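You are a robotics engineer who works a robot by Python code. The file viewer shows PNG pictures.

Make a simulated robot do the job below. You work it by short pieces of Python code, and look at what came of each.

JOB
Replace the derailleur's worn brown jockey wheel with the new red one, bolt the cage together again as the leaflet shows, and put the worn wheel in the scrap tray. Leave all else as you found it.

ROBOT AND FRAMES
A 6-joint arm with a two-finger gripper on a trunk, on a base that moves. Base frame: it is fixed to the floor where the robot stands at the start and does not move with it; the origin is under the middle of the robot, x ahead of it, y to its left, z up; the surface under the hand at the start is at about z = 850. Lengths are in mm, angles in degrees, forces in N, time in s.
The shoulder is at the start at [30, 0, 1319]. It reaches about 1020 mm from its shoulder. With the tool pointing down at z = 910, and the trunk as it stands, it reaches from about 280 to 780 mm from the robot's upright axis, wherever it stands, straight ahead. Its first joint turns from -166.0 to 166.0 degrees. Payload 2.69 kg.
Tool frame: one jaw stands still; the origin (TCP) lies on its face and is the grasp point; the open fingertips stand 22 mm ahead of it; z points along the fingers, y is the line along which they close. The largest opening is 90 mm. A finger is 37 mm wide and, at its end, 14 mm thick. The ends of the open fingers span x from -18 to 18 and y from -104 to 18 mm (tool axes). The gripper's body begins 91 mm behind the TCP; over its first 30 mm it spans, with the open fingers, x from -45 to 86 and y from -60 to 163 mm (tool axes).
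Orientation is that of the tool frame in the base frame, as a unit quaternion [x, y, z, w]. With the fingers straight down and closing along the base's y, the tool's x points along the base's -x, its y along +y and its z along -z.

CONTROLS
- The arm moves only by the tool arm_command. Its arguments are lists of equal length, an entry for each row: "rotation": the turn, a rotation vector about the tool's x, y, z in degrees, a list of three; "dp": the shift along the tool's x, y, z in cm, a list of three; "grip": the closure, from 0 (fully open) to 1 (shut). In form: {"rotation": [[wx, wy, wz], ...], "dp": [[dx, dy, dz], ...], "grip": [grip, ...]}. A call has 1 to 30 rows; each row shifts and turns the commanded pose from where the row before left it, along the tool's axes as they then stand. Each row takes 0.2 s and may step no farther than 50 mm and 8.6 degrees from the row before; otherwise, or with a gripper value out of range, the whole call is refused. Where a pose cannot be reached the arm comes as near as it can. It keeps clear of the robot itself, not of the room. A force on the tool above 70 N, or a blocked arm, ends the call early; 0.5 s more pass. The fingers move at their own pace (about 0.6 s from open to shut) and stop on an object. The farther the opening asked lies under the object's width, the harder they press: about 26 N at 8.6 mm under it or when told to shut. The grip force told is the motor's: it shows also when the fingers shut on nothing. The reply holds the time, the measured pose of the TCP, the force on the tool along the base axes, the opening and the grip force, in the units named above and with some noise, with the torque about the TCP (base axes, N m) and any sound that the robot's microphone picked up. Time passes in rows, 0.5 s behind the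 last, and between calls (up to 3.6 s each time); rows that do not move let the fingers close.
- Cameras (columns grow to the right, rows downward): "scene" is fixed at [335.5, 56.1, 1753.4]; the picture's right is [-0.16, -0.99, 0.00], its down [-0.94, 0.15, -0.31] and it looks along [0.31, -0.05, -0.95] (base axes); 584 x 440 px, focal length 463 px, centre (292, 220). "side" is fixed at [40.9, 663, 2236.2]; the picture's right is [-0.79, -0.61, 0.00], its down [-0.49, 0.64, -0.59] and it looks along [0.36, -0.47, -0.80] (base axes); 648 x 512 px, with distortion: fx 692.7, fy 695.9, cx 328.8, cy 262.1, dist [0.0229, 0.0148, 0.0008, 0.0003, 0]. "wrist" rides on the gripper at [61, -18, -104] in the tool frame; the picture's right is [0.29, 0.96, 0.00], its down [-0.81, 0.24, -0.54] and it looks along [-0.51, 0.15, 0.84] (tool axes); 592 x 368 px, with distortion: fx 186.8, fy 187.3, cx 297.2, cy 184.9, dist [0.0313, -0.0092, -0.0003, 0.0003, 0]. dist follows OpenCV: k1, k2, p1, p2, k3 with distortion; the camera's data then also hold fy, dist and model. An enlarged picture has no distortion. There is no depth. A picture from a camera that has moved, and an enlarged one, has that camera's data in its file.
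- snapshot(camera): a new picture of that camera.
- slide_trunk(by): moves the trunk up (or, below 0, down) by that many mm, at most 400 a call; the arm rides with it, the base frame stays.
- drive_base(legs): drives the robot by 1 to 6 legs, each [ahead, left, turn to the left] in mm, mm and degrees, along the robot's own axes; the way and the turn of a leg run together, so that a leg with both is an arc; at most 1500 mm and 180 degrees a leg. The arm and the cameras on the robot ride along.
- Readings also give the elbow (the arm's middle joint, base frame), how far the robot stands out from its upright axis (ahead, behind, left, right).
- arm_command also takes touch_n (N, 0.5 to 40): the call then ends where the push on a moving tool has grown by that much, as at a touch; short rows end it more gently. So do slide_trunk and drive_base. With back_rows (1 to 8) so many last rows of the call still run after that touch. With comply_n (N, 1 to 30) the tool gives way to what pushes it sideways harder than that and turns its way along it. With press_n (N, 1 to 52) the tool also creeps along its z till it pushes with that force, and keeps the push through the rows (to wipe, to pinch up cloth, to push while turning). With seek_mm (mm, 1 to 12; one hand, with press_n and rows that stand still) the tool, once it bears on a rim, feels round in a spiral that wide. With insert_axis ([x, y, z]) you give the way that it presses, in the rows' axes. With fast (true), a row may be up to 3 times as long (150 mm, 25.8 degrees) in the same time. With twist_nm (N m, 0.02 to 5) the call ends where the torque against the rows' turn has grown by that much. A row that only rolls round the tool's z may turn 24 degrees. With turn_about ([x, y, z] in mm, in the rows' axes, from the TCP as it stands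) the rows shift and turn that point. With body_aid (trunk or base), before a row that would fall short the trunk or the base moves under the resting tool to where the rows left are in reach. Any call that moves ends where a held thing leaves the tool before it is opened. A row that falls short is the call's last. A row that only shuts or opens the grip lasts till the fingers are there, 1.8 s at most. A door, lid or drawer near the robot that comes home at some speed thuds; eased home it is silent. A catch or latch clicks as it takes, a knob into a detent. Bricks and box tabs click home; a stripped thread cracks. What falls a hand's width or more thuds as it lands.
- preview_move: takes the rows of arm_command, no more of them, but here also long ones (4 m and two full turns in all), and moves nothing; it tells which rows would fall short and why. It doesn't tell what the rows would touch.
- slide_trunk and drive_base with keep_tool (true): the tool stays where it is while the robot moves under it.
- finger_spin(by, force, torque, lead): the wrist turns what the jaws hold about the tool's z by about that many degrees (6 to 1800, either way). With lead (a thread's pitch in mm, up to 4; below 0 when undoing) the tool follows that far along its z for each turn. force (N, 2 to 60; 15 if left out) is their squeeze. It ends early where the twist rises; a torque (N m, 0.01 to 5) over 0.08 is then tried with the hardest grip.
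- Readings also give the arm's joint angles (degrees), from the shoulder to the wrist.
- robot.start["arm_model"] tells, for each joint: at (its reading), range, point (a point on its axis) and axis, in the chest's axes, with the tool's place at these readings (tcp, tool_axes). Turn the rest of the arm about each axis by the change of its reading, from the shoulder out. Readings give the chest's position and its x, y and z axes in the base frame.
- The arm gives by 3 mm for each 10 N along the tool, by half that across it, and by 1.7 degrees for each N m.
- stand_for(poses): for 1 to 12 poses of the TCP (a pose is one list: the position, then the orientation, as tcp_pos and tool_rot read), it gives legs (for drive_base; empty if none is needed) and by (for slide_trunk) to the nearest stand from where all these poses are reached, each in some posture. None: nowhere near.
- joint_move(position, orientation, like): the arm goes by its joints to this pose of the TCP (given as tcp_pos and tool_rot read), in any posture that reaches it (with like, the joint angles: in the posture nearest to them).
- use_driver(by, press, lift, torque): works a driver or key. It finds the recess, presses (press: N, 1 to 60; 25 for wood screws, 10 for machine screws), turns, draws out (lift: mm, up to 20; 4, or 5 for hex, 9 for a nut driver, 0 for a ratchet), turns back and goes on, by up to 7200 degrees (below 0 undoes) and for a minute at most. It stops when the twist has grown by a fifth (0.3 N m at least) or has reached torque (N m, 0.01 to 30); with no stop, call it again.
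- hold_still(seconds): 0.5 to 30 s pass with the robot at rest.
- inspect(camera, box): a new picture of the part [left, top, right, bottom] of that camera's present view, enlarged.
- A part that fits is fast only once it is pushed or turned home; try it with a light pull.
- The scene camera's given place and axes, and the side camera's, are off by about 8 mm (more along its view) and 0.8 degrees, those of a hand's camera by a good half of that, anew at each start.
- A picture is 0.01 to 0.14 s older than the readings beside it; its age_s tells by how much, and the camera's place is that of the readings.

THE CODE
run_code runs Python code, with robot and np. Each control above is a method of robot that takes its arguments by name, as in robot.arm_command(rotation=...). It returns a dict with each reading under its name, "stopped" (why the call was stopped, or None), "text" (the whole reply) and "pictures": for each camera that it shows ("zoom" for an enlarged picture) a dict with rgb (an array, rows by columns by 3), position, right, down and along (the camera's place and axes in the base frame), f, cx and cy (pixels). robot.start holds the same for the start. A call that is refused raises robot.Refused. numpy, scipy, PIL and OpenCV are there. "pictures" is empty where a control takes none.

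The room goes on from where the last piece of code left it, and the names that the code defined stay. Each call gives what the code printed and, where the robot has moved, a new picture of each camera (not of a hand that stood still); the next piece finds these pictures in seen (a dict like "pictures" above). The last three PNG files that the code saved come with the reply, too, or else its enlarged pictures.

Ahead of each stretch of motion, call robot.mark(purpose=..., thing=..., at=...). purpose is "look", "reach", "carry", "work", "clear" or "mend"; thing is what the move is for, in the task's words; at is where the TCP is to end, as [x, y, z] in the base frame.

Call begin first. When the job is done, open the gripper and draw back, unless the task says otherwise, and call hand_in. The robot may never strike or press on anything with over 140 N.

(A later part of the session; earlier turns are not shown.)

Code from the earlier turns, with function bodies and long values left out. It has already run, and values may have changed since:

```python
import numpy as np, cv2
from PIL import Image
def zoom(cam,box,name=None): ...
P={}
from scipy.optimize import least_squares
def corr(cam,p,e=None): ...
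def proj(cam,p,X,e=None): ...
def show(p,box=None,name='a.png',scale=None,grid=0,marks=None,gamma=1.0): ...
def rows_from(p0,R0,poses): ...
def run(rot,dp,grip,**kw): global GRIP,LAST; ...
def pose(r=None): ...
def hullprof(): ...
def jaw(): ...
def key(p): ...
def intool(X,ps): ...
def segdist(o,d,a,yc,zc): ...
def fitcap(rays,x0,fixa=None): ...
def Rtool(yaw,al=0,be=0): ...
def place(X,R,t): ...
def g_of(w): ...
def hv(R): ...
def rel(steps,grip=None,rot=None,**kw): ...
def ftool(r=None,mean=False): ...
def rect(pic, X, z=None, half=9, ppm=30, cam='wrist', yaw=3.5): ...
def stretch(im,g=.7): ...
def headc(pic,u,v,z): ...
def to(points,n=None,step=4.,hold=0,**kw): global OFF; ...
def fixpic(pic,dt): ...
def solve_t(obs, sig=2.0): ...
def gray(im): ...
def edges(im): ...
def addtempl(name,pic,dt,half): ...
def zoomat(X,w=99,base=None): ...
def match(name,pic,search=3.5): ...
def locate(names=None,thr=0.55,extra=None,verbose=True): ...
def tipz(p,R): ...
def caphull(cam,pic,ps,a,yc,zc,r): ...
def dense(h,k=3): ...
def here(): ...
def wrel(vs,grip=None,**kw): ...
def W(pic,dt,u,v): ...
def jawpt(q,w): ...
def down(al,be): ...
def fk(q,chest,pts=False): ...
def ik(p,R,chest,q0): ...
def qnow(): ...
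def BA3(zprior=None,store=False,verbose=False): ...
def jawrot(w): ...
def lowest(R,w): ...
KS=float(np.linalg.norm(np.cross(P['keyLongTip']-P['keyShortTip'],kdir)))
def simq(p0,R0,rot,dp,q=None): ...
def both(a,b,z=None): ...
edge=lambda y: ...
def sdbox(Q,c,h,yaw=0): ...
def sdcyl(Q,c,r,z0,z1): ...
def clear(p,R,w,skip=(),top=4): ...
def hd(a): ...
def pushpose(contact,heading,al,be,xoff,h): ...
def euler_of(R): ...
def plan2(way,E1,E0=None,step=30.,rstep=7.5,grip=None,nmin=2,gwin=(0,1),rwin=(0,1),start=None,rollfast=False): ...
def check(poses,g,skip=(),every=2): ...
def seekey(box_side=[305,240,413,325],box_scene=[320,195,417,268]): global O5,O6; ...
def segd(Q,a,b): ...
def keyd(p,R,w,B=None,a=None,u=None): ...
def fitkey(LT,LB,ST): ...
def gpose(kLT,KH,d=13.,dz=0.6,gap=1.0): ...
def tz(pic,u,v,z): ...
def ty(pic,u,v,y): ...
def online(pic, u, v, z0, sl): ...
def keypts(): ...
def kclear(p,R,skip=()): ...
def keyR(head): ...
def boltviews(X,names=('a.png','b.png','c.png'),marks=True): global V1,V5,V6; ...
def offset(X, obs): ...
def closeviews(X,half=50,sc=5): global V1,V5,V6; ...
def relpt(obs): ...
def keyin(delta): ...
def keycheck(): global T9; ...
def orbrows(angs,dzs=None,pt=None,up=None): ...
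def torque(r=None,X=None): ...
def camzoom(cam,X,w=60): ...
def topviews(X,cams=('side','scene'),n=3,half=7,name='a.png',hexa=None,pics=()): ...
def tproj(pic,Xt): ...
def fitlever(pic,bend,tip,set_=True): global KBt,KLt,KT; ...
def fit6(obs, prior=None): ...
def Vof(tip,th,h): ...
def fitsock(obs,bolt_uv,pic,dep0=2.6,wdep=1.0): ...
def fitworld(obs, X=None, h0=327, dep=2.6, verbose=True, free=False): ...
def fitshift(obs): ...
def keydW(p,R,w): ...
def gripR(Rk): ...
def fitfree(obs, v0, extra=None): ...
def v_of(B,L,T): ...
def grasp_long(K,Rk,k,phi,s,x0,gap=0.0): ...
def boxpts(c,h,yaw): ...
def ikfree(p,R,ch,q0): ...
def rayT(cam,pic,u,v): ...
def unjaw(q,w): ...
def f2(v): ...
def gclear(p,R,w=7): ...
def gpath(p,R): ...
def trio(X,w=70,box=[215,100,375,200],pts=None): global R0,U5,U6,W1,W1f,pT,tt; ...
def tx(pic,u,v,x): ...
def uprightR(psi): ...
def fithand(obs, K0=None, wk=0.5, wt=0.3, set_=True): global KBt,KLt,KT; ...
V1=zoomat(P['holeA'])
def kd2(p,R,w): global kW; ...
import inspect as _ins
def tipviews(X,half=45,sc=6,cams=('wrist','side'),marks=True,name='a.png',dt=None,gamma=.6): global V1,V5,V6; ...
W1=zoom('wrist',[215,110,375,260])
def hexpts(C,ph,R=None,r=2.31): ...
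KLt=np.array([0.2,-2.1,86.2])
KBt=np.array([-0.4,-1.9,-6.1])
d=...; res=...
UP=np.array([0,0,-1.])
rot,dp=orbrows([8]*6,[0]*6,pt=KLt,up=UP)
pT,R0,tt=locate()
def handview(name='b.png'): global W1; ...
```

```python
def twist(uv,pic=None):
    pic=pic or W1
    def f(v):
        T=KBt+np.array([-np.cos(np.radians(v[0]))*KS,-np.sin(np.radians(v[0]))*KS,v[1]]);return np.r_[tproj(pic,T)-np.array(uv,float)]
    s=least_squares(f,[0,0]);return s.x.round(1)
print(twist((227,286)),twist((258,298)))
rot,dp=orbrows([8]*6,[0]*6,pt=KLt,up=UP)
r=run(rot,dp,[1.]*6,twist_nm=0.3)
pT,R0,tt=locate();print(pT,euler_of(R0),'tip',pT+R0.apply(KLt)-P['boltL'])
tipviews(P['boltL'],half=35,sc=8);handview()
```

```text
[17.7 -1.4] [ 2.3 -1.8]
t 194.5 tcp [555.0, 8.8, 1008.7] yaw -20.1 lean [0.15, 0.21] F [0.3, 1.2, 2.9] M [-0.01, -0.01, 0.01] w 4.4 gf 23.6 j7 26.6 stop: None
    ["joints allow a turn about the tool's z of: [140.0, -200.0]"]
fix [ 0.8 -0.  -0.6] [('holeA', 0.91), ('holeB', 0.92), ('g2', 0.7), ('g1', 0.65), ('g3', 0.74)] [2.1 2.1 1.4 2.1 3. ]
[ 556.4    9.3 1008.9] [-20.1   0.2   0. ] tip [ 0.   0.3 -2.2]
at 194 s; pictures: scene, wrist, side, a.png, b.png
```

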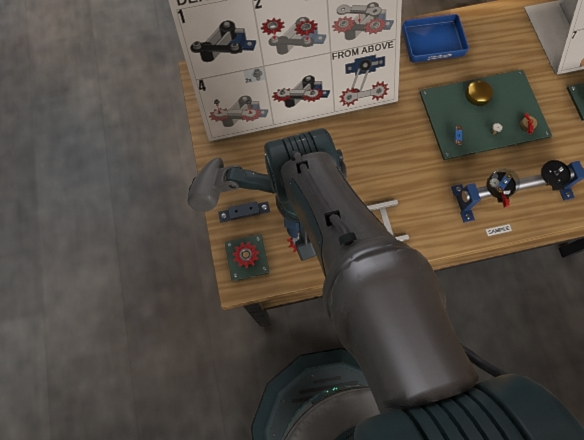

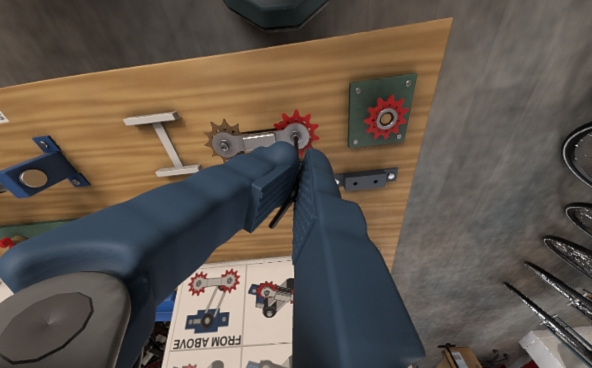

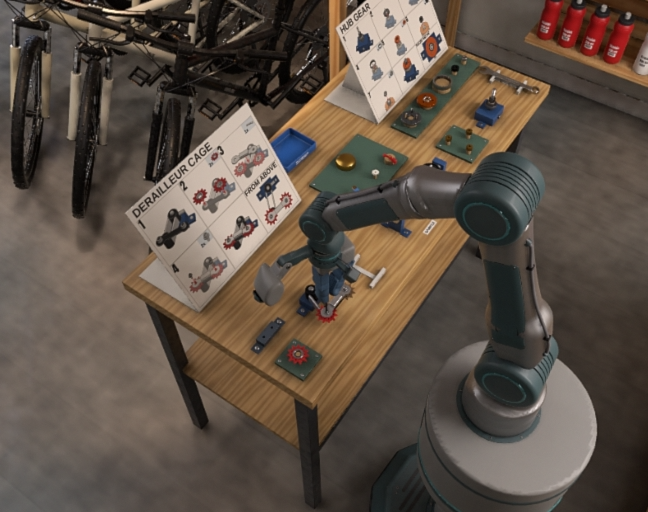

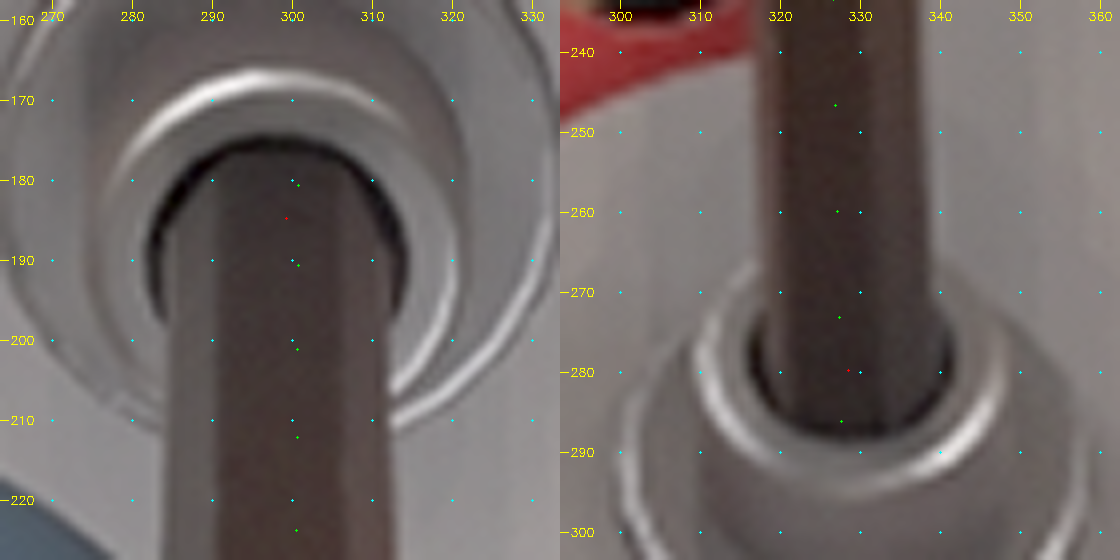

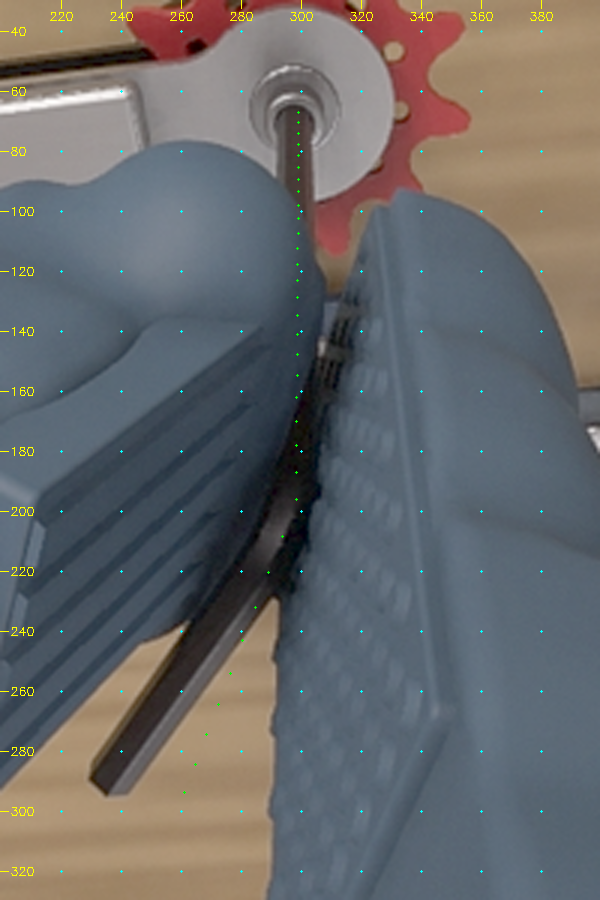

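```python
V5a=V5
rot,dp=orbrows([24]*8,[0.08]*8,pt=KLt,up=UP)
r=run(rot,dp,[1.]*8,fast=True)
pT,R0,tt=locate();print(pT,euler_of(R0),'tip',pT+R0.apply(KLt)-P['boltL'])
tipviews(P['boltL'],half=35,sc=8);handview()
def sidecmp(A,B,X,name='c.png',half=40,sc=7):
    u,v=np.round(proj('side',A,X)).astype(int);ims=[]
    for pic in (A,B):
        show(pic,[u-half,v-half+10,u+half,v+half+10],'tmp.png',scale=sc,grid=10,gamma=.6);ims.append(np.array(Image.open('tmp.png')))
    import os;os.remove('tmp.png');Image.fromarray(np.hstack(ims)).save(name)
sidecmp(V5a,V5,P['boltL']);print(proj('side',V5,P['boltL']+[0,0,1])-proj('side',V5,P['boltL']))
```

```text
t 196.5 tcp [553.7, 3.6, 1010.0] yaw 172.2 lean [-0.32, 0.37] F [0.9, 1.9, 3.5] M [0.12, -0.12, 0.02] w 3.7 gf 23.9 j7 -166.7 stop: None
    ["joints allow a turn about the tool's z of: [330.0, 0.0]"]
fix [-0.3  0.9  0.5] [('pivot', 0.59), ('hldR', 0.59), ('g2', 0.73), ('g1', 0.65), ('g3', 0.75)] [5.9 1.9 1.6 1.9 2.4]
[ 554.9    4.1 1009.5] [172.2  -0.3  -0.3] tip [-0.4 -0.9 -1.5]
[-0.  -2.6]
at 196 s; pictures: scene, wrist, side, a.png, b.png, c.png
```

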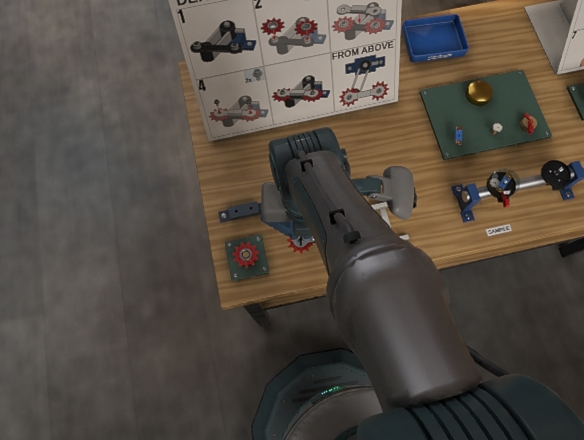

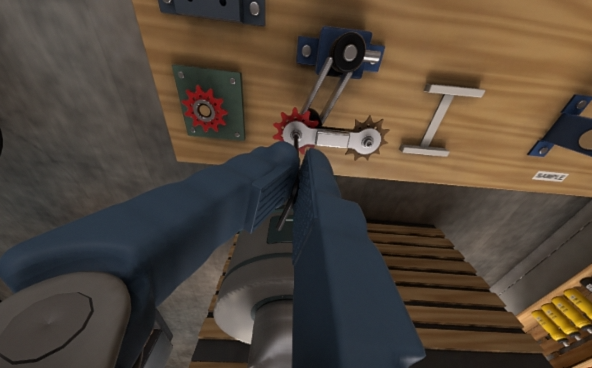

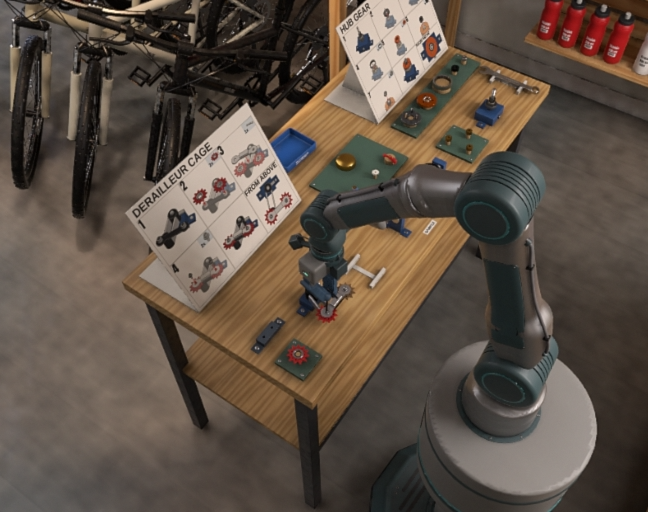

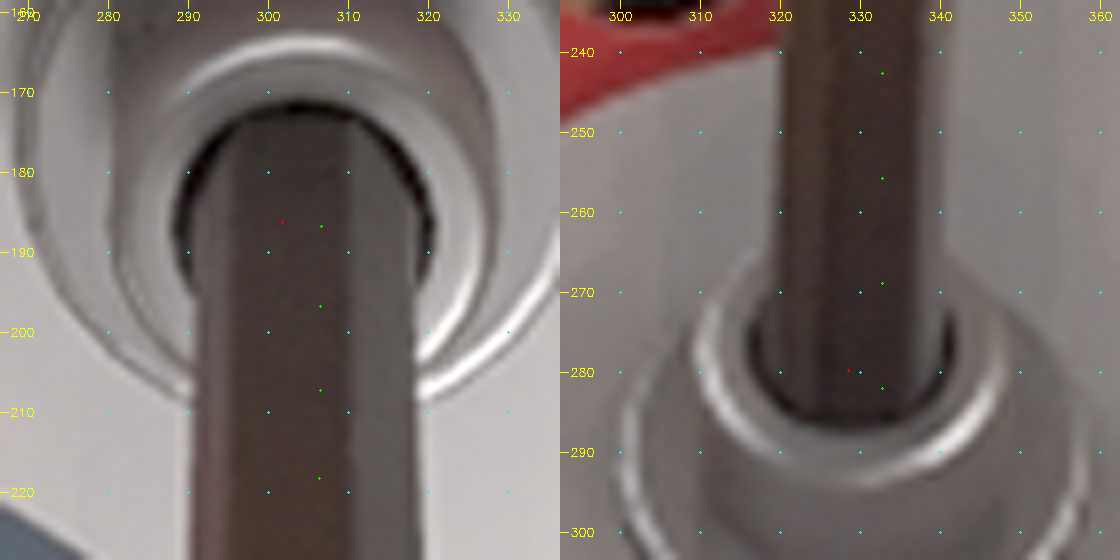

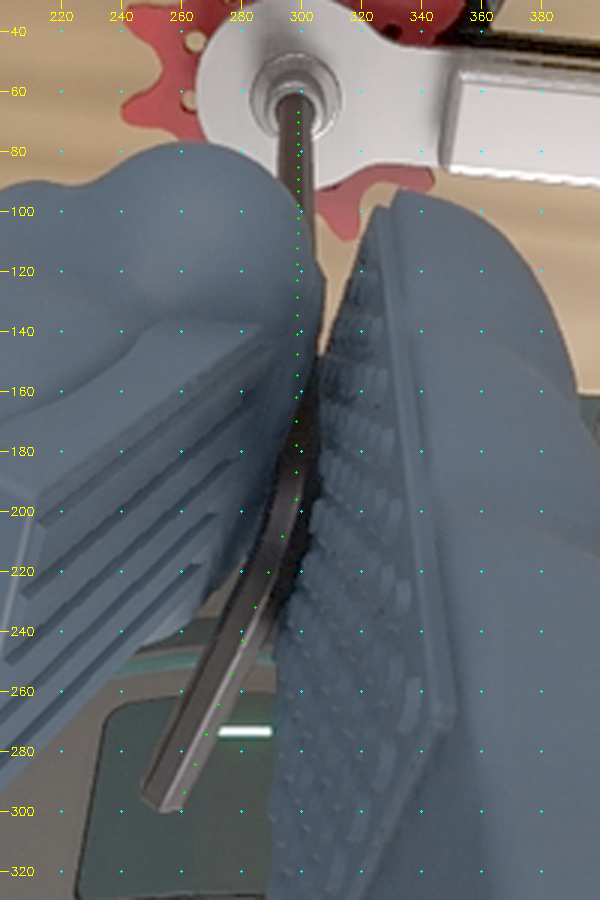

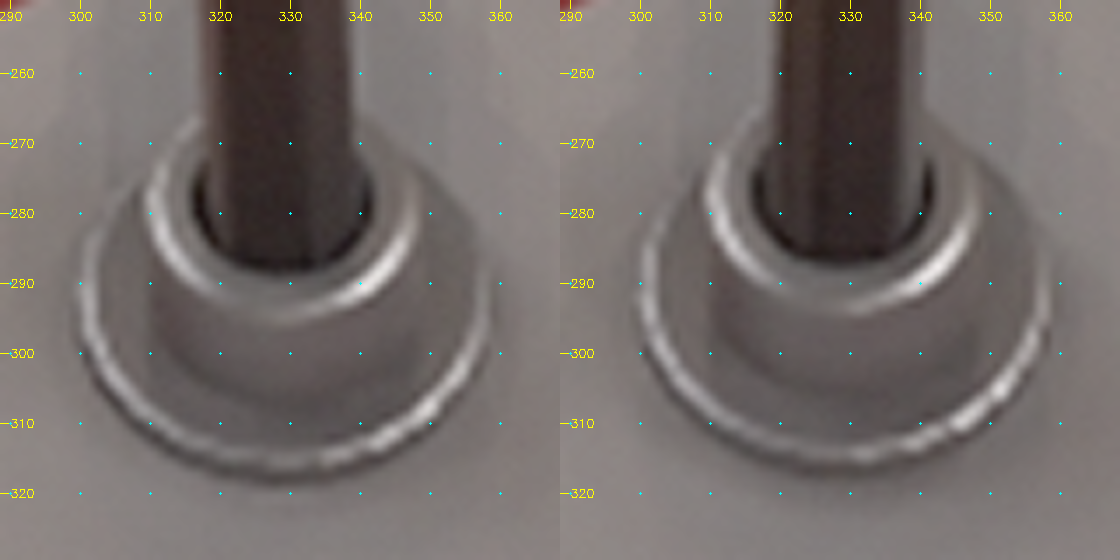

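```python
riseL=0.58
angs=[-4,-6]+[-25]*12;dzs=[5.0,1.0]+[0]*10+[-0.7,-0.7]
rot,dp=orbrows(angs,dzs,pt=KLt,up=UP)
r=run(rot,dp,[1.]*len(rot),fast=True)
pT,R0,tt=locate();X=P['boltL']+[0,0,riseL];print(pT,euler_of(R0),'tip',pT+R0.apply(KLt)-X)
tipviews(X,half=45,sc=6);handview()
```

```text
t 199.9 tcp [556.8, 5.2, 1013.7] yaw -137.5 lean [-0.13, -0.3] F [-0.4, 0.6, -0.7] M [-0.03, 0.01, 0.0] w 3.7 gf 23.8 j7 144.2 stop: None
    ["joints allow a turn about the tool's z of: [20.0, -310.0]"]
fix [ 1.2  1.4 -2.2] [('hldR', 0.7), ('g2', 0.66), ('g3', 0.7)] [1.8 0.5 1.1]
[ 557.     6.1 1012.9] [-137.4    0.2   -0.2] tip [ 0.2 -0.1  1.3]
at 200 s; pictures: scene, wrist, side, a.png, b.png
```

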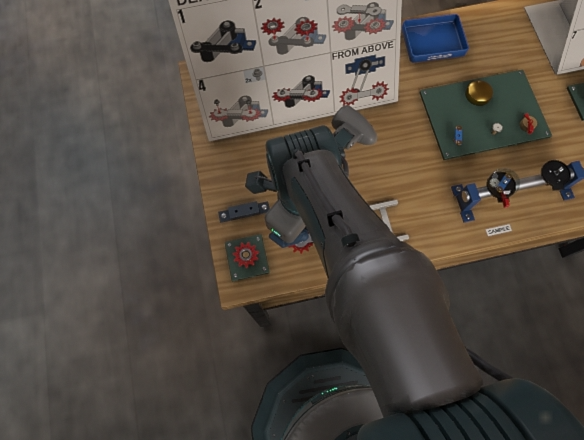

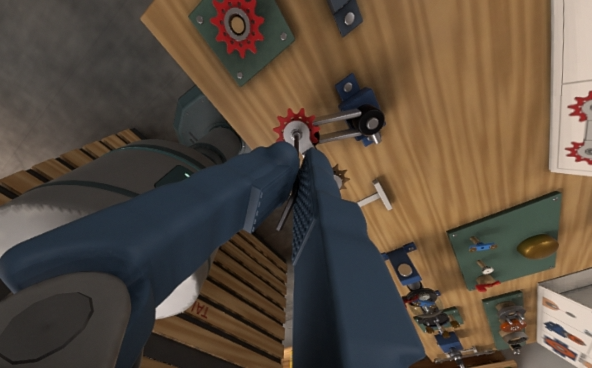

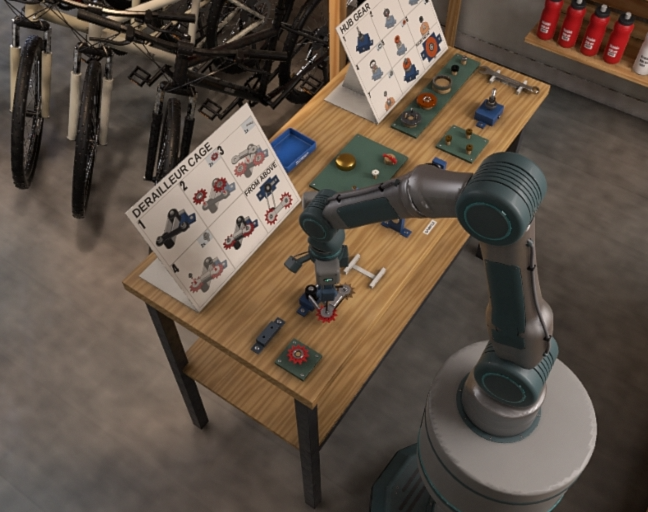

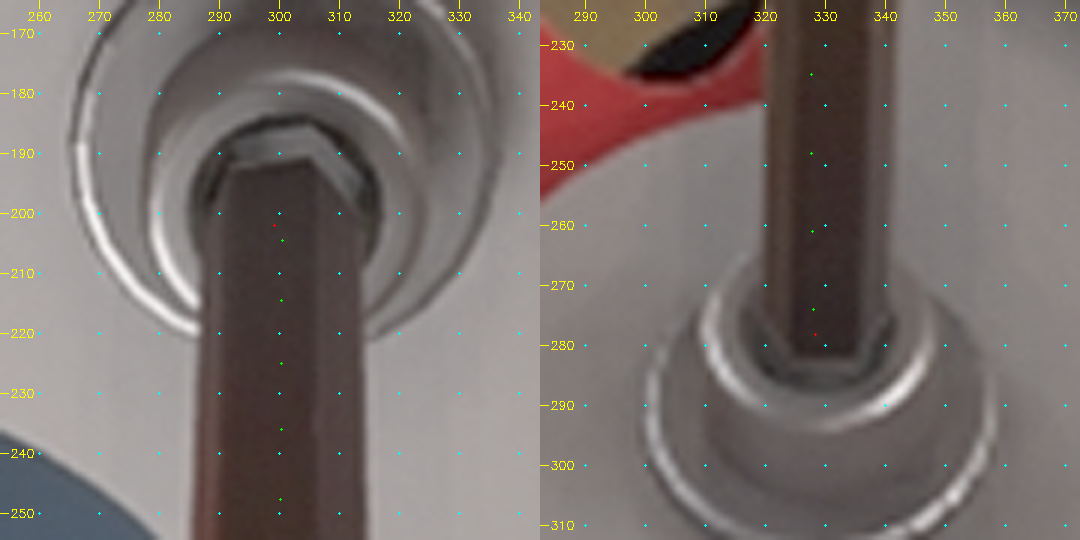

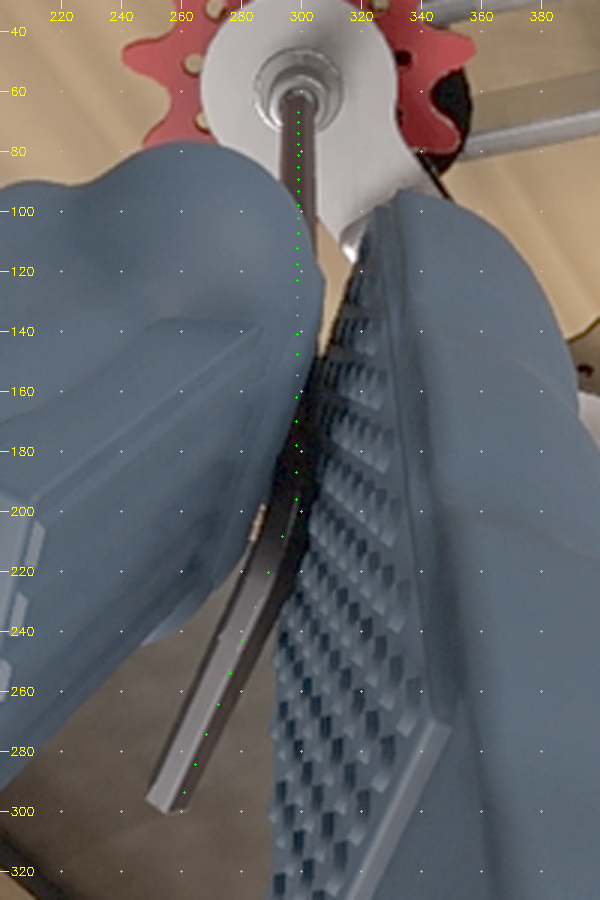

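```python
from scipy.ndimage import map_coordinates,gaussian_filter
from scipy.optimize import minimize
def gray(pic): return gaussian_filter((pic['rgb'].astype(float)/255).mean(2)**0.6,0.6)
def samp(G,uv): return map_coordinates(G,[uv[...,1],uv[...,0]],order=1,mode='nearest')
def headfit(cam,pic,X,rng=9,keydir=None):
    # shift (px) of the head's rings against their model place
    G=gray(pic);c=proj(cam,pic,X);upv=proj(cam,pic,X+[0,0,5])-c;upv/=np.linalg.norm(upv)
    A=np.arange(0,360,6);rr=np.arange(2.45,4.6,0.12)
    U=np.array([[proj(cam,pic,X+hd(a)*r) for r in rr] for a in A])
    rf=np.arange(5.6,6.7,0.12);Uf=np.array([[proj(cam,pic,X+hd(a)*r-[0,0,5.1]) for r in rf] for a in A])
    dirs=U[:,-1]-c;dirs/=np.linalg.norm(dirs,axis=1)[:,None];m=dirs@upv<0.35
    def sc(s):
        D=np.diff(samp(G,U[m]+s),axis=1);Df=np.diff(samp(G,Uf[m]+s),axis=1)
        return (D.mean(0)**2).sum()+(Df.mean(0)**2).sum()
    best=max(((sc(np.array([a,b])),a,b) for a in np.arange(-rng,rng+.1,1) for b in np.arange(-rng,rng+.1,1)))
    s=minimize(lambda s:-sc(s)*1e3,[best[1],best[2]],method='Nelder-Mead',options=dict(xatol=.05,initial_simplex=np.array([[0,0],[.6,0],[0,.6]])+best[1:])).x
    return c+s,sc(s)
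def keyline(cam,pic,Tw,dirw,s0=5,s1=14,rng=14):
    # sideways shift (px) of the key's outline against its model line
    G=gray(pic);S=np.linspace(s0,s1,14);C=proj(cam,pic,Tw+S[:,None]*dirw);t=C[-1]-C[0];t/=np.linalg.norm(t);n=np.array([-t[1],t[0]]);n*=np.sign(n[0])
    ppm=pic['f']/np.linalg.norm(Tw-corr(cam,pic)[0]);o=np.arange(-rng-3*ppm,rng+3*ppm,.25)
    prof=samp(G,C[:,None,:]+o[None,:,None]*n).mean(0);dg=np.gradient(prof)
    best=max((dg[j]-dg[i],i,j) for i in range(len(o)) for j in range(i+int(3.9*ppm*4),min(i+int(5.3*ppm*4),len(o))))
    mid=(o[best[1]]+o[best[2]])/2
    return proj(cam,pic,Tw)+n*mid,n,(o[best[2]]-o[best[1]])/ppm
def aim(X,name='a.png',dt=None,fresh=True,h=None):
    global V1,V5
    p,R=pose();dt=tt if dt is None else dt
    Tw=p+dt+R.apply(KLt);dirw=R.apply(KBt-KLt);dirw/=np.linalg.norm(dirw)
    if fresh: V1=zoomat(X);V5=camzoom('side',X+[0,0,5])
    rows=[];ims=[];hs={}
    for cam,pic in (('wrist',fixpic(V1,dt)),('side',V5)):
        hc,s=headfit(cam,pic,X);kc,n,wd=keyline(cam,pic,Tw,dirw);hs[cam]=(hc-proj(cam,pic,X)).round(1).tolist(),round(s*1e3,1),round(wd,1)
        J=np.column_stack([proj(cam,pic,X+e)-proj(cam,pic,X) for e in np.eye(3)])
        rows.append((n@J,n@(kc-hc)))
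        u,v=np.round(hc).astype(int);sh=hc-proj(cam,pic,X)
        ring=proj(cam,pic,np.array([X+hd(a)*2.7 for a in range(0,360,20)]))+sh
        line=proj(cam,pic,Tw+np.arange(0,9,1.)[:,None]*dirw)+kc-proj(cam,pic,Tw)
        show(pic,[u-36,v-36,u+36,v+36],'tmp.png',scale=6,gamma=.6,marks=[(ring,(255,0,0)),(hc,(255,0,0)),(line,(0,255,0))]);ims.append(np.array(Image.open('tmp.png')))
    import os;os.remove('tmp.png');Image.fromarray(np.hstack(ims)).save(name)
    h=(Tw-X)[2] if h is None else h
    A=np.array([a[:2] for a,b in rows]);b=np.array([b-a[2]*h for a,b in rows]);d=np.linalg.solve(A,b)
    print('aim',hs,'offset',np.round(d,2).tolist(),'h %.1f'%h,'cond %.1f'%np.linalg.cond(A))
    return np.r_[d,h]
d=aim(X,fresh=False)
```

```text
aim {'wrist': ([2.1, -2.8], np.float64(23.7), np.float64(4.9)), 'side': ([0.6, -1.2], np.float64(25.6), np.float64(4.6))} offset [-0.26, -0.18] h 1.3 cond 1.5
at 200 s; pictures: a.png
```

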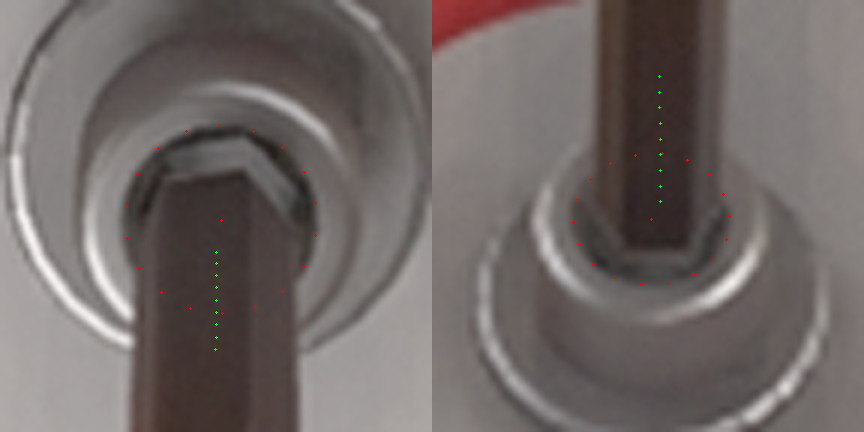

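```python
def insert(d,push=0.9):
    tot=d[2]+2.5+push;n=max(3,int(np.ceil(tot/1.6)))
    rows=[[-d[0],-d[1],-min(0.6,d[2]*.5)]];rest=tot+rows[0][2]
    rows+=[[0,0,-rest/(n-1)]]*(n-1)+[[0,0,0]]*2
    r=wrel(rows);F=r.get('mean force',r['wrist_force']);return F[2]
def stroke(tot,dz,n=None,**kw):
    n=n or int(np.ceil(abs(tot)/25.))
    w=np.ones(n)
    rot,dp=orbrows(list(tot*w/w.sum()),list(dz*w/w.sum()),pt=KLt,up=UP)
    return run(rot,dp,[1.]*n,fast=True,**kw)
def back(tot,lift=6.0,down=1.3):
    s=np.sign(tot);n=int(np.ceil((abs(tot)-10)/25.));angs=[4*s,6*s]+[(tot-10*s)/n]*n;dzs=[lift-1,1.0]+[0]*(n-2)+[-down/2]*2
    rot,dp=orbrows(angs,dzs,pt=KLt,up=UP)
    return run(rot,dp,[1.]*len(rot),fast=True)
Fz=insert(d)
if Fz<6:
    stroke(310,0.67);riseL+=0.667
    back(-310)
    pT,R0,tt=locate();X=P['boltL']+[0,0,riseL];print(pT,euler_of(R0),'tip',pT+R0.apply(KLt)-X)
    d=aim(X);handview()
```

```text
t 201.0 tcp [556.2, 3.8, 1009.6] yaw -138.1 lean [-0.07, -0.15] F [0.1, 1.3, 1.7] M [0.07, -0.06, 0.04] w 3.7 gf 23.8 j7 144.4 stop: None
    ['mean force: [0.53, 0.66, 1.92]', "joints allow a turn about the tool's z of: [20.0, -310.0]"]
t 204.1 tcp [554.3, 4.3, 1010.4] yaw 171.2 lean [-0.12, -0.11] F [1.3, 0.8, 0.6] M [0.07, -0.08, -0.02] w 3.7 gf 23.3 j7 -165.0 stop: None
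    ["joints allow a turn about the tool's z of: [330.0, 0.0]"]
t 207.6 tcp [557.1, 2.9, 1014.0] yaw -138.1 lean [0.08, -0.21] F [-0.5, -1.0, 0.4] M [-0.01, 0.0, 0.0] w 3.7 gf 23.3 j7 144.1 stop: None
    ["joints allow a turn about the tool's z of: [20.0, -310.0]"]
Traceback (most recent call last):
  File "code41", line 38, in locate
    uv,s=match(n,z)
         ~~~~~^^^^^
  File "code41", line 28, in match
    m=cv2.matchTemplate(edges(I),edges(T_),cv2.TM_CCOEFF_NORMED);i,j=np.unravel_index(m.argmax(),m.shape)
                        ~~~~~^^^
  File "code41", line 13, in edges
    g=np.log(gray(im)+12);return np.sqrt(np.hypot(cv2.Sobel(g,cv2.CV_32F,1,0),cv2.Sobel(g,cv2.CV_32F,0,1))+0.02)
             ~~~~^^^^
  File "code161", line 3, in gray
    def gray(pic): return gaussian_filter((pic['rgb'].astype(float)/255).mean(2)**0.6,0.6)
                                           ~~~^^^^^^^
IndexError: only integers, slices (`:`), ellipsis (`...`), numpy.newaxis (`None`) and integer or boolean arrays are valid indices
at 208 s; pictures: scene, wrist, side, 948_zoom.png
```

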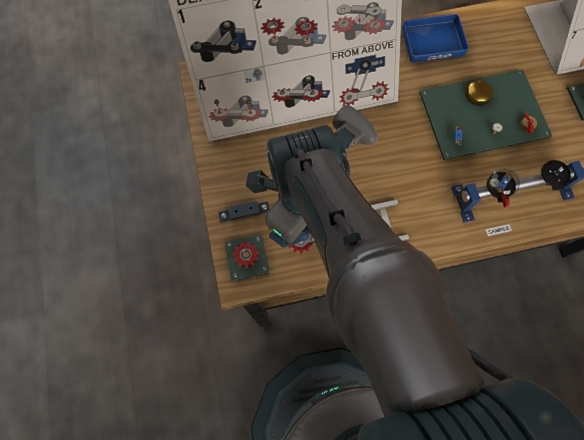

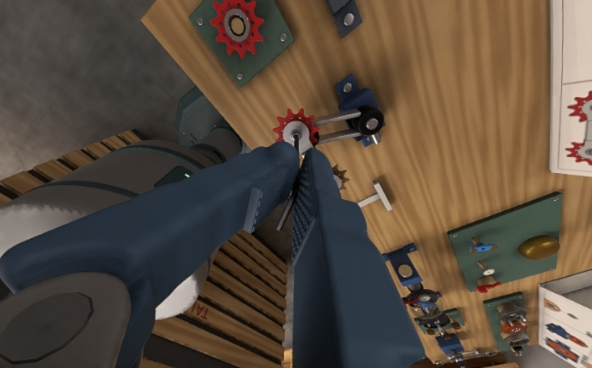

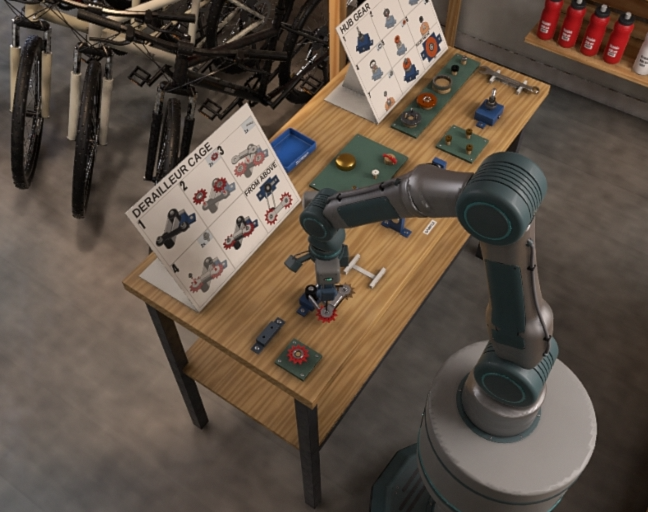

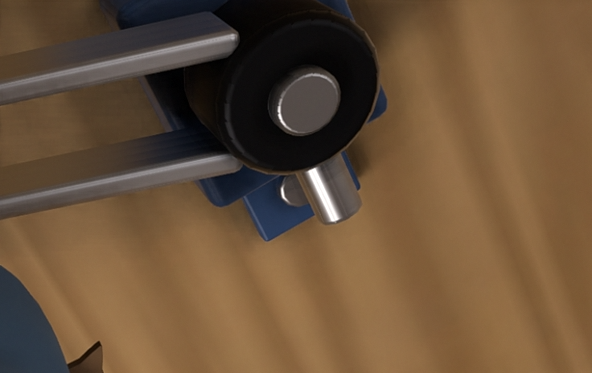

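```python
def gray(pic):
    if isinstance(pic,dict): return gaussian_filter((pic['rgb'].astype(float)/255).mean(2)**0.6,0.6)
    return pic.astype(np.float32).mean(2)
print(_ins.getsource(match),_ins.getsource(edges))
pT,R0,tt=locate();X=P['boltL']+[0,0,riseL];print(pT,euler_of(R0),'tip',pT+R0.apply(KLt)-X)
d=aim(X);handview()
```

```text
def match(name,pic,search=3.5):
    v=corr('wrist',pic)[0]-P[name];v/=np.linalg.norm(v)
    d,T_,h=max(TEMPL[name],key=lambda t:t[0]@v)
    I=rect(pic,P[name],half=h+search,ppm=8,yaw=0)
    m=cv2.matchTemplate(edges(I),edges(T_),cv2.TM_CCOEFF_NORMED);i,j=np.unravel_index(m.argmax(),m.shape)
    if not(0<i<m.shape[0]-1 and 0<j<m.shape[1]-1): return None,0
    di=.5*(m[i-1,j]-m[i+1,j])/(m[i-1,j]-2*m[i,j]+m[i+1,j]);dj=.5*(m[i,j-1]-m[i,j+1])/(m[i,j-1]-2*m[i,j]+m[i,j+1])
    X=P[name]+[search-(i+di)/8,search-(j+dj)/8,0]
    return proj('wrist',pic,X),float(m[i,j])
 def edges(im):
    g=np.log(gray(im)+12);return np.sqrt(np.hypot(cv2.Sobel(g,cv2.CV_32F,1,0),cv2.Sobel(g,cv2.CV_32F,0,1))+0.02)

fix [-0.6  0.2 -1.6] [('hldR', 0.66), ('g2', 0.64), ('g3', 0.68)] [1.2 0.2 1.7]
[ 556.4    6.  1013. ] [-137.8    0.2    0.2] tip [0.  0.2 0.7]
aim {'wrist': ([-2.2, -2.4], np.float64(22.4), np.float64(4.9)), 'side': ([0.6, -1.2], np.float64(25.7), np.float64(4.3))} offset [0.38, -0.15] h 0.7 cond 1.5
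at 208 s; pictures: a.png, b.png
```

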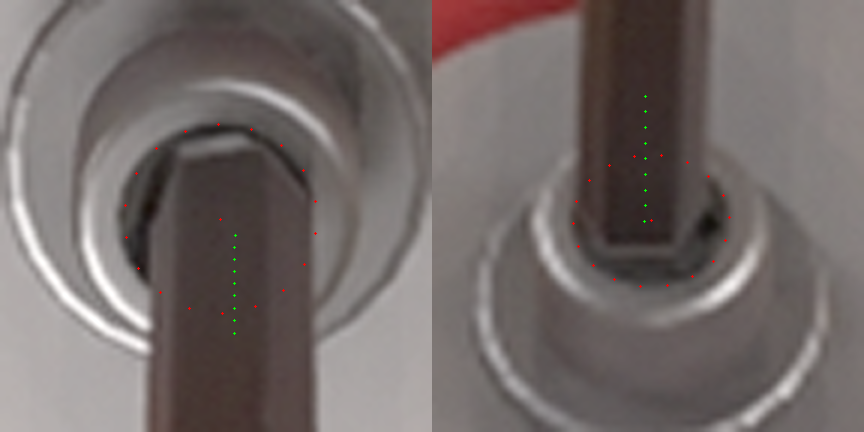

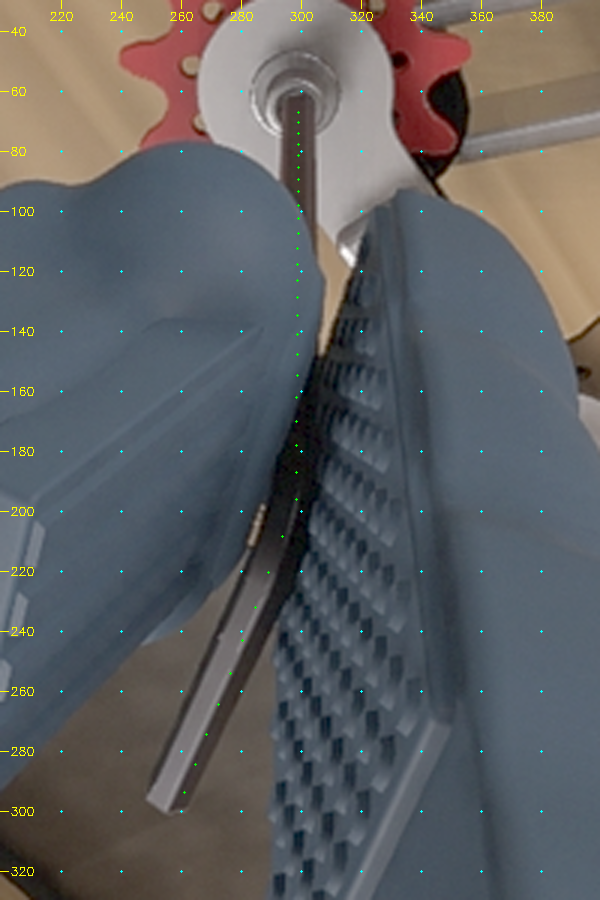

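```python
d[2]=max(d[2],0.9)
Fz=insert(d)
if Fz<6:
    stroke(250,0.55);riseL+=0.533
    riseR=0.18
    p0,R0=pose();Rg=Rtool(-152,0,0)
    XR=P['boltR']+[0,0,riseR]
    pe=place(XR+[0,0,3.5],Rg,KLt)
    # keep the known tip-to-socket relation: the tip is now in the left socket
    tip0=P['boltL']+[0,0,riseL-2.5-0.7];off=p0+R0.apply(KLt)-tip0;print('off',off)
    pe=pe+off
    robot.mark(purpose='carry',thing='hex key to the right cage bolt',at=[float(v) for v in pe])
    n=13;ts=np.arange(1,n+1)/n;s=ts*ts*(3-2*ts);E0=euler_of(R0)
    poses=[(place(tip0+off+[0,0,7],Rtool(E0[0]-4,E0[1],E0[2]),KLt),Rtool(E0[0]-4,E0[1],E0[2]))]
    for t_,s_ in zip(ts,s):
        Rk=Rtool(E0[0]-4+(-152-E0[0]+4)*min(1,t_*1.05),E0[1]*(1-s_),E0[2]*(1-s_))
        T_=(tip0+[0,0,7])*(1-s_)+(XR+[0,0,3.5])*s_+off+[0,0,6*np.sin(np.pi*t_)**.7 if t_<1 else 0]
        poses.append((place(T_,Rk,KLt),Rk))
    rot,dp=rows_from(p0,R0,poses);print(np.linalg.norm(rot,axis=1).max(),check(poses,[0.955]*len(poses)))
    r=run(rot,dp,[1.]*len(rot),fast=True)
    pT,R0,tt=locate();print(pT,euler_of(R0),'tip',pT+R0.apply(KLt)-XR)
    d=aim(XR);handview()
```

```text
t 208.6 tcp [555.8, 5.4, 1010.3] yaw -137.9 lean [0.08, -0.21] F [-0.8, -0.2, 1.0] M [-0.05, -0.02, 0.03] w 3.7 gf 23.6 j7 144.2 stop: None
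    ['mean force: [0.03, -0.76, 0.28]', "joints allow a turn about the tool's z of: [20.0, -310.0]"]
t 211.3 tcp [553.5, 7.0, 1011.1] yaw 111.3 lean [-0.38, 0.26] F [0.3, 0.1, -2.3] M [0.02, 0.01, -0.03] w 3.7 gf 23.7 j7 -105.3 stop: None
    ["joints allow a turn about the tool's z of: [270.0, -60.0]"]
off [ 0.9 -0.9  2.9]
rows 14 clear (71.8, 'fix', 'headR', 13) ik err 0.0 end q [  4.5  11.1 120.3   0.1  48.8 147.4] min|j6| 49.0 max dq [ 1.2  0.2  0.2  0.1  0.3 20.7]
20.952094274859988 (71.8, 1.4202106874888406e-11)
t 214.4 tcp [559.1, -69.3, 1016.3] yaw -151.3 lean [0.45, -0.36] F [-1.1, 0.6, 0.1] M [-0.02, -0.02, 0.01] w 3.7 gf 24.2 j7 147.5 stop: None
    ["joints allow a turn about the tool's z of: [20.0, -320.0]"]
fix [0.7 1.6 1.6] [('pivot', 0.59), ('g3', 0.72)] [1.6 2.5]
[ 560.4  -69.6 1017.1] [-151.2    0.5    0.3] tip [ 0.5 -1.3  5.9]
aim {'wrist': ([-1.3, 0.8], np.float64(17.5), np.float64(4.8)), 'side': ([-0.1, -0.0], np.float64(19.3), np.float64(4.4))} offset [0.88, -1.3] h 5.9 cond 1.3
at 214 s; pictures: scene, wrist, side, a.png, b.png
```

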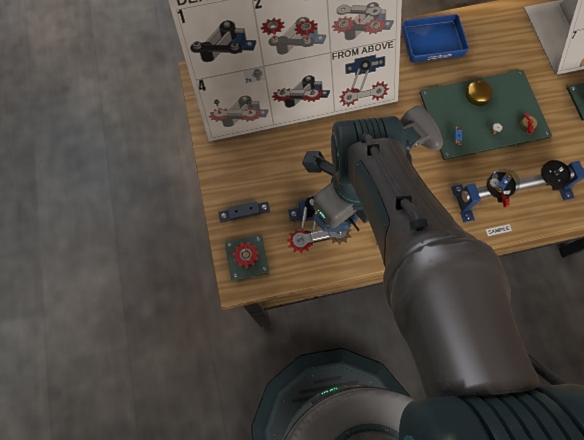

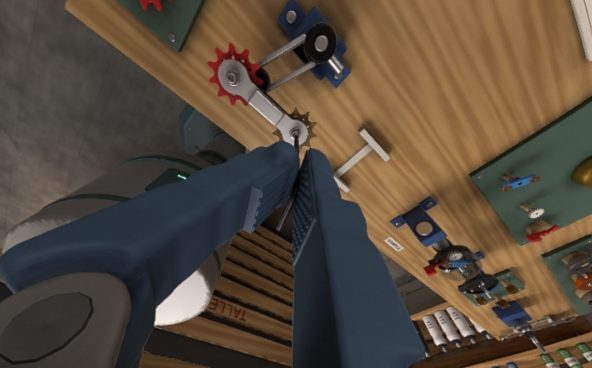

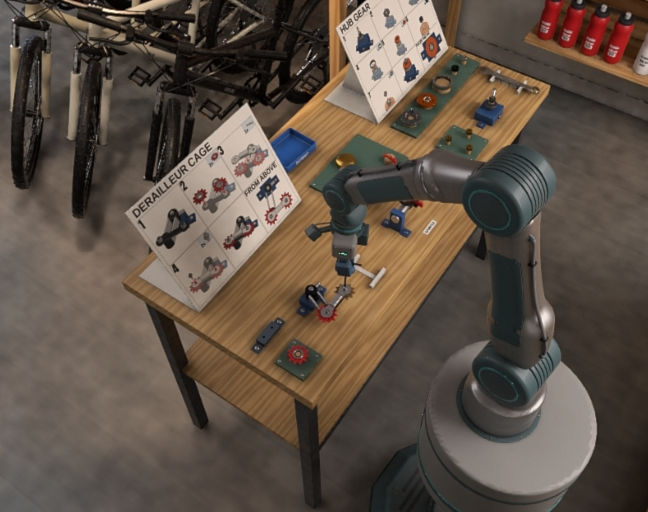

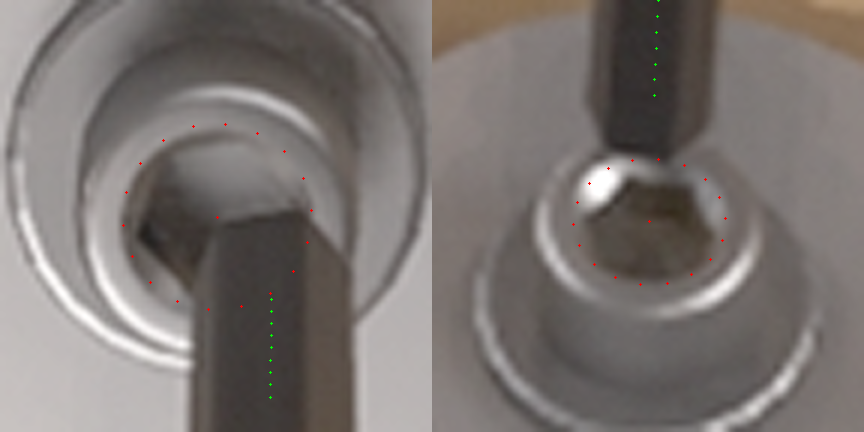

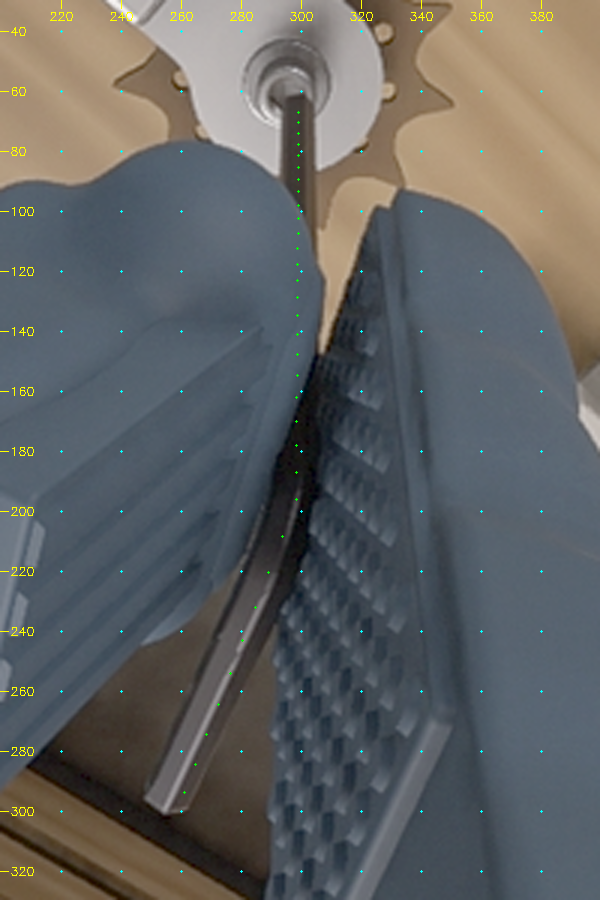

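```python
def rise(name,guess):
    X=P[name]+[0,0,guess];pic=camzoom('side',P[name]+[0,0,5]);hc,s=headfit('side',pic,X,rng=5)
    J=proj('side',pic,X+[0,0,1])-proj('side',pic,X);e=hc-proj('side',pic,X)-REF[name]
    return round(guess+e[1]/J[1],2),round(e[0],2),round(s*1e3,1)
REF={'boltL':np.array([0.6,-1.2]),'boltR':np.array([-0.1,0.0])}
print(rise('boltL',riseL),riseL)
robot.mark(purpose='work',thing='right cage bolt: unscrew it',at=[float(v) for v in place(XR-[0,0,2.5],R0,KLt)])
r=wrel([[-d[0],-d[1],-2.4]])
pT,R0,tt=locate();print(pT,euler_of(R0),'tip',pT+R0.apply(KLt)-XR)
d=aim(XR,h=1.4)
```

```text
(np.float64(1.78), np.float64(-0.01), np.float64(20.3)) 1.7799999999999998
t 215.0 tcp [558.4, -68.6, 1015.2] yaw -151.6 lean [0.33, -0.39] F [0.6, 0.5, 0.0] M [0.03, 0.03, -0.02] w 3.7 gf 23.8 j7 148.1 stop: None
    ["joints allow a turn about the tool's z of: [20.0, -320.0]"]
fix [-0.5  1.3 -0.9] [('pivot', 0.58), ('g3', 0.73)] [1.4 2.1]
[ 559.3  -68.  1014.4] [-151.6    0.5    0.2] tip [-0.7  0.3  3.2]
aim {'wrist': ([-1.3, 0.7], np.float64(16.5), np.float64(4.7)), 'side': ([-0.1, -0.2], np.float64(20.0), np.float64(4.4))} offset [-0.21, 0.38] h 1.4 cond 1.3
at 215 s; pictures: scene, wrist, side, a.png
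```

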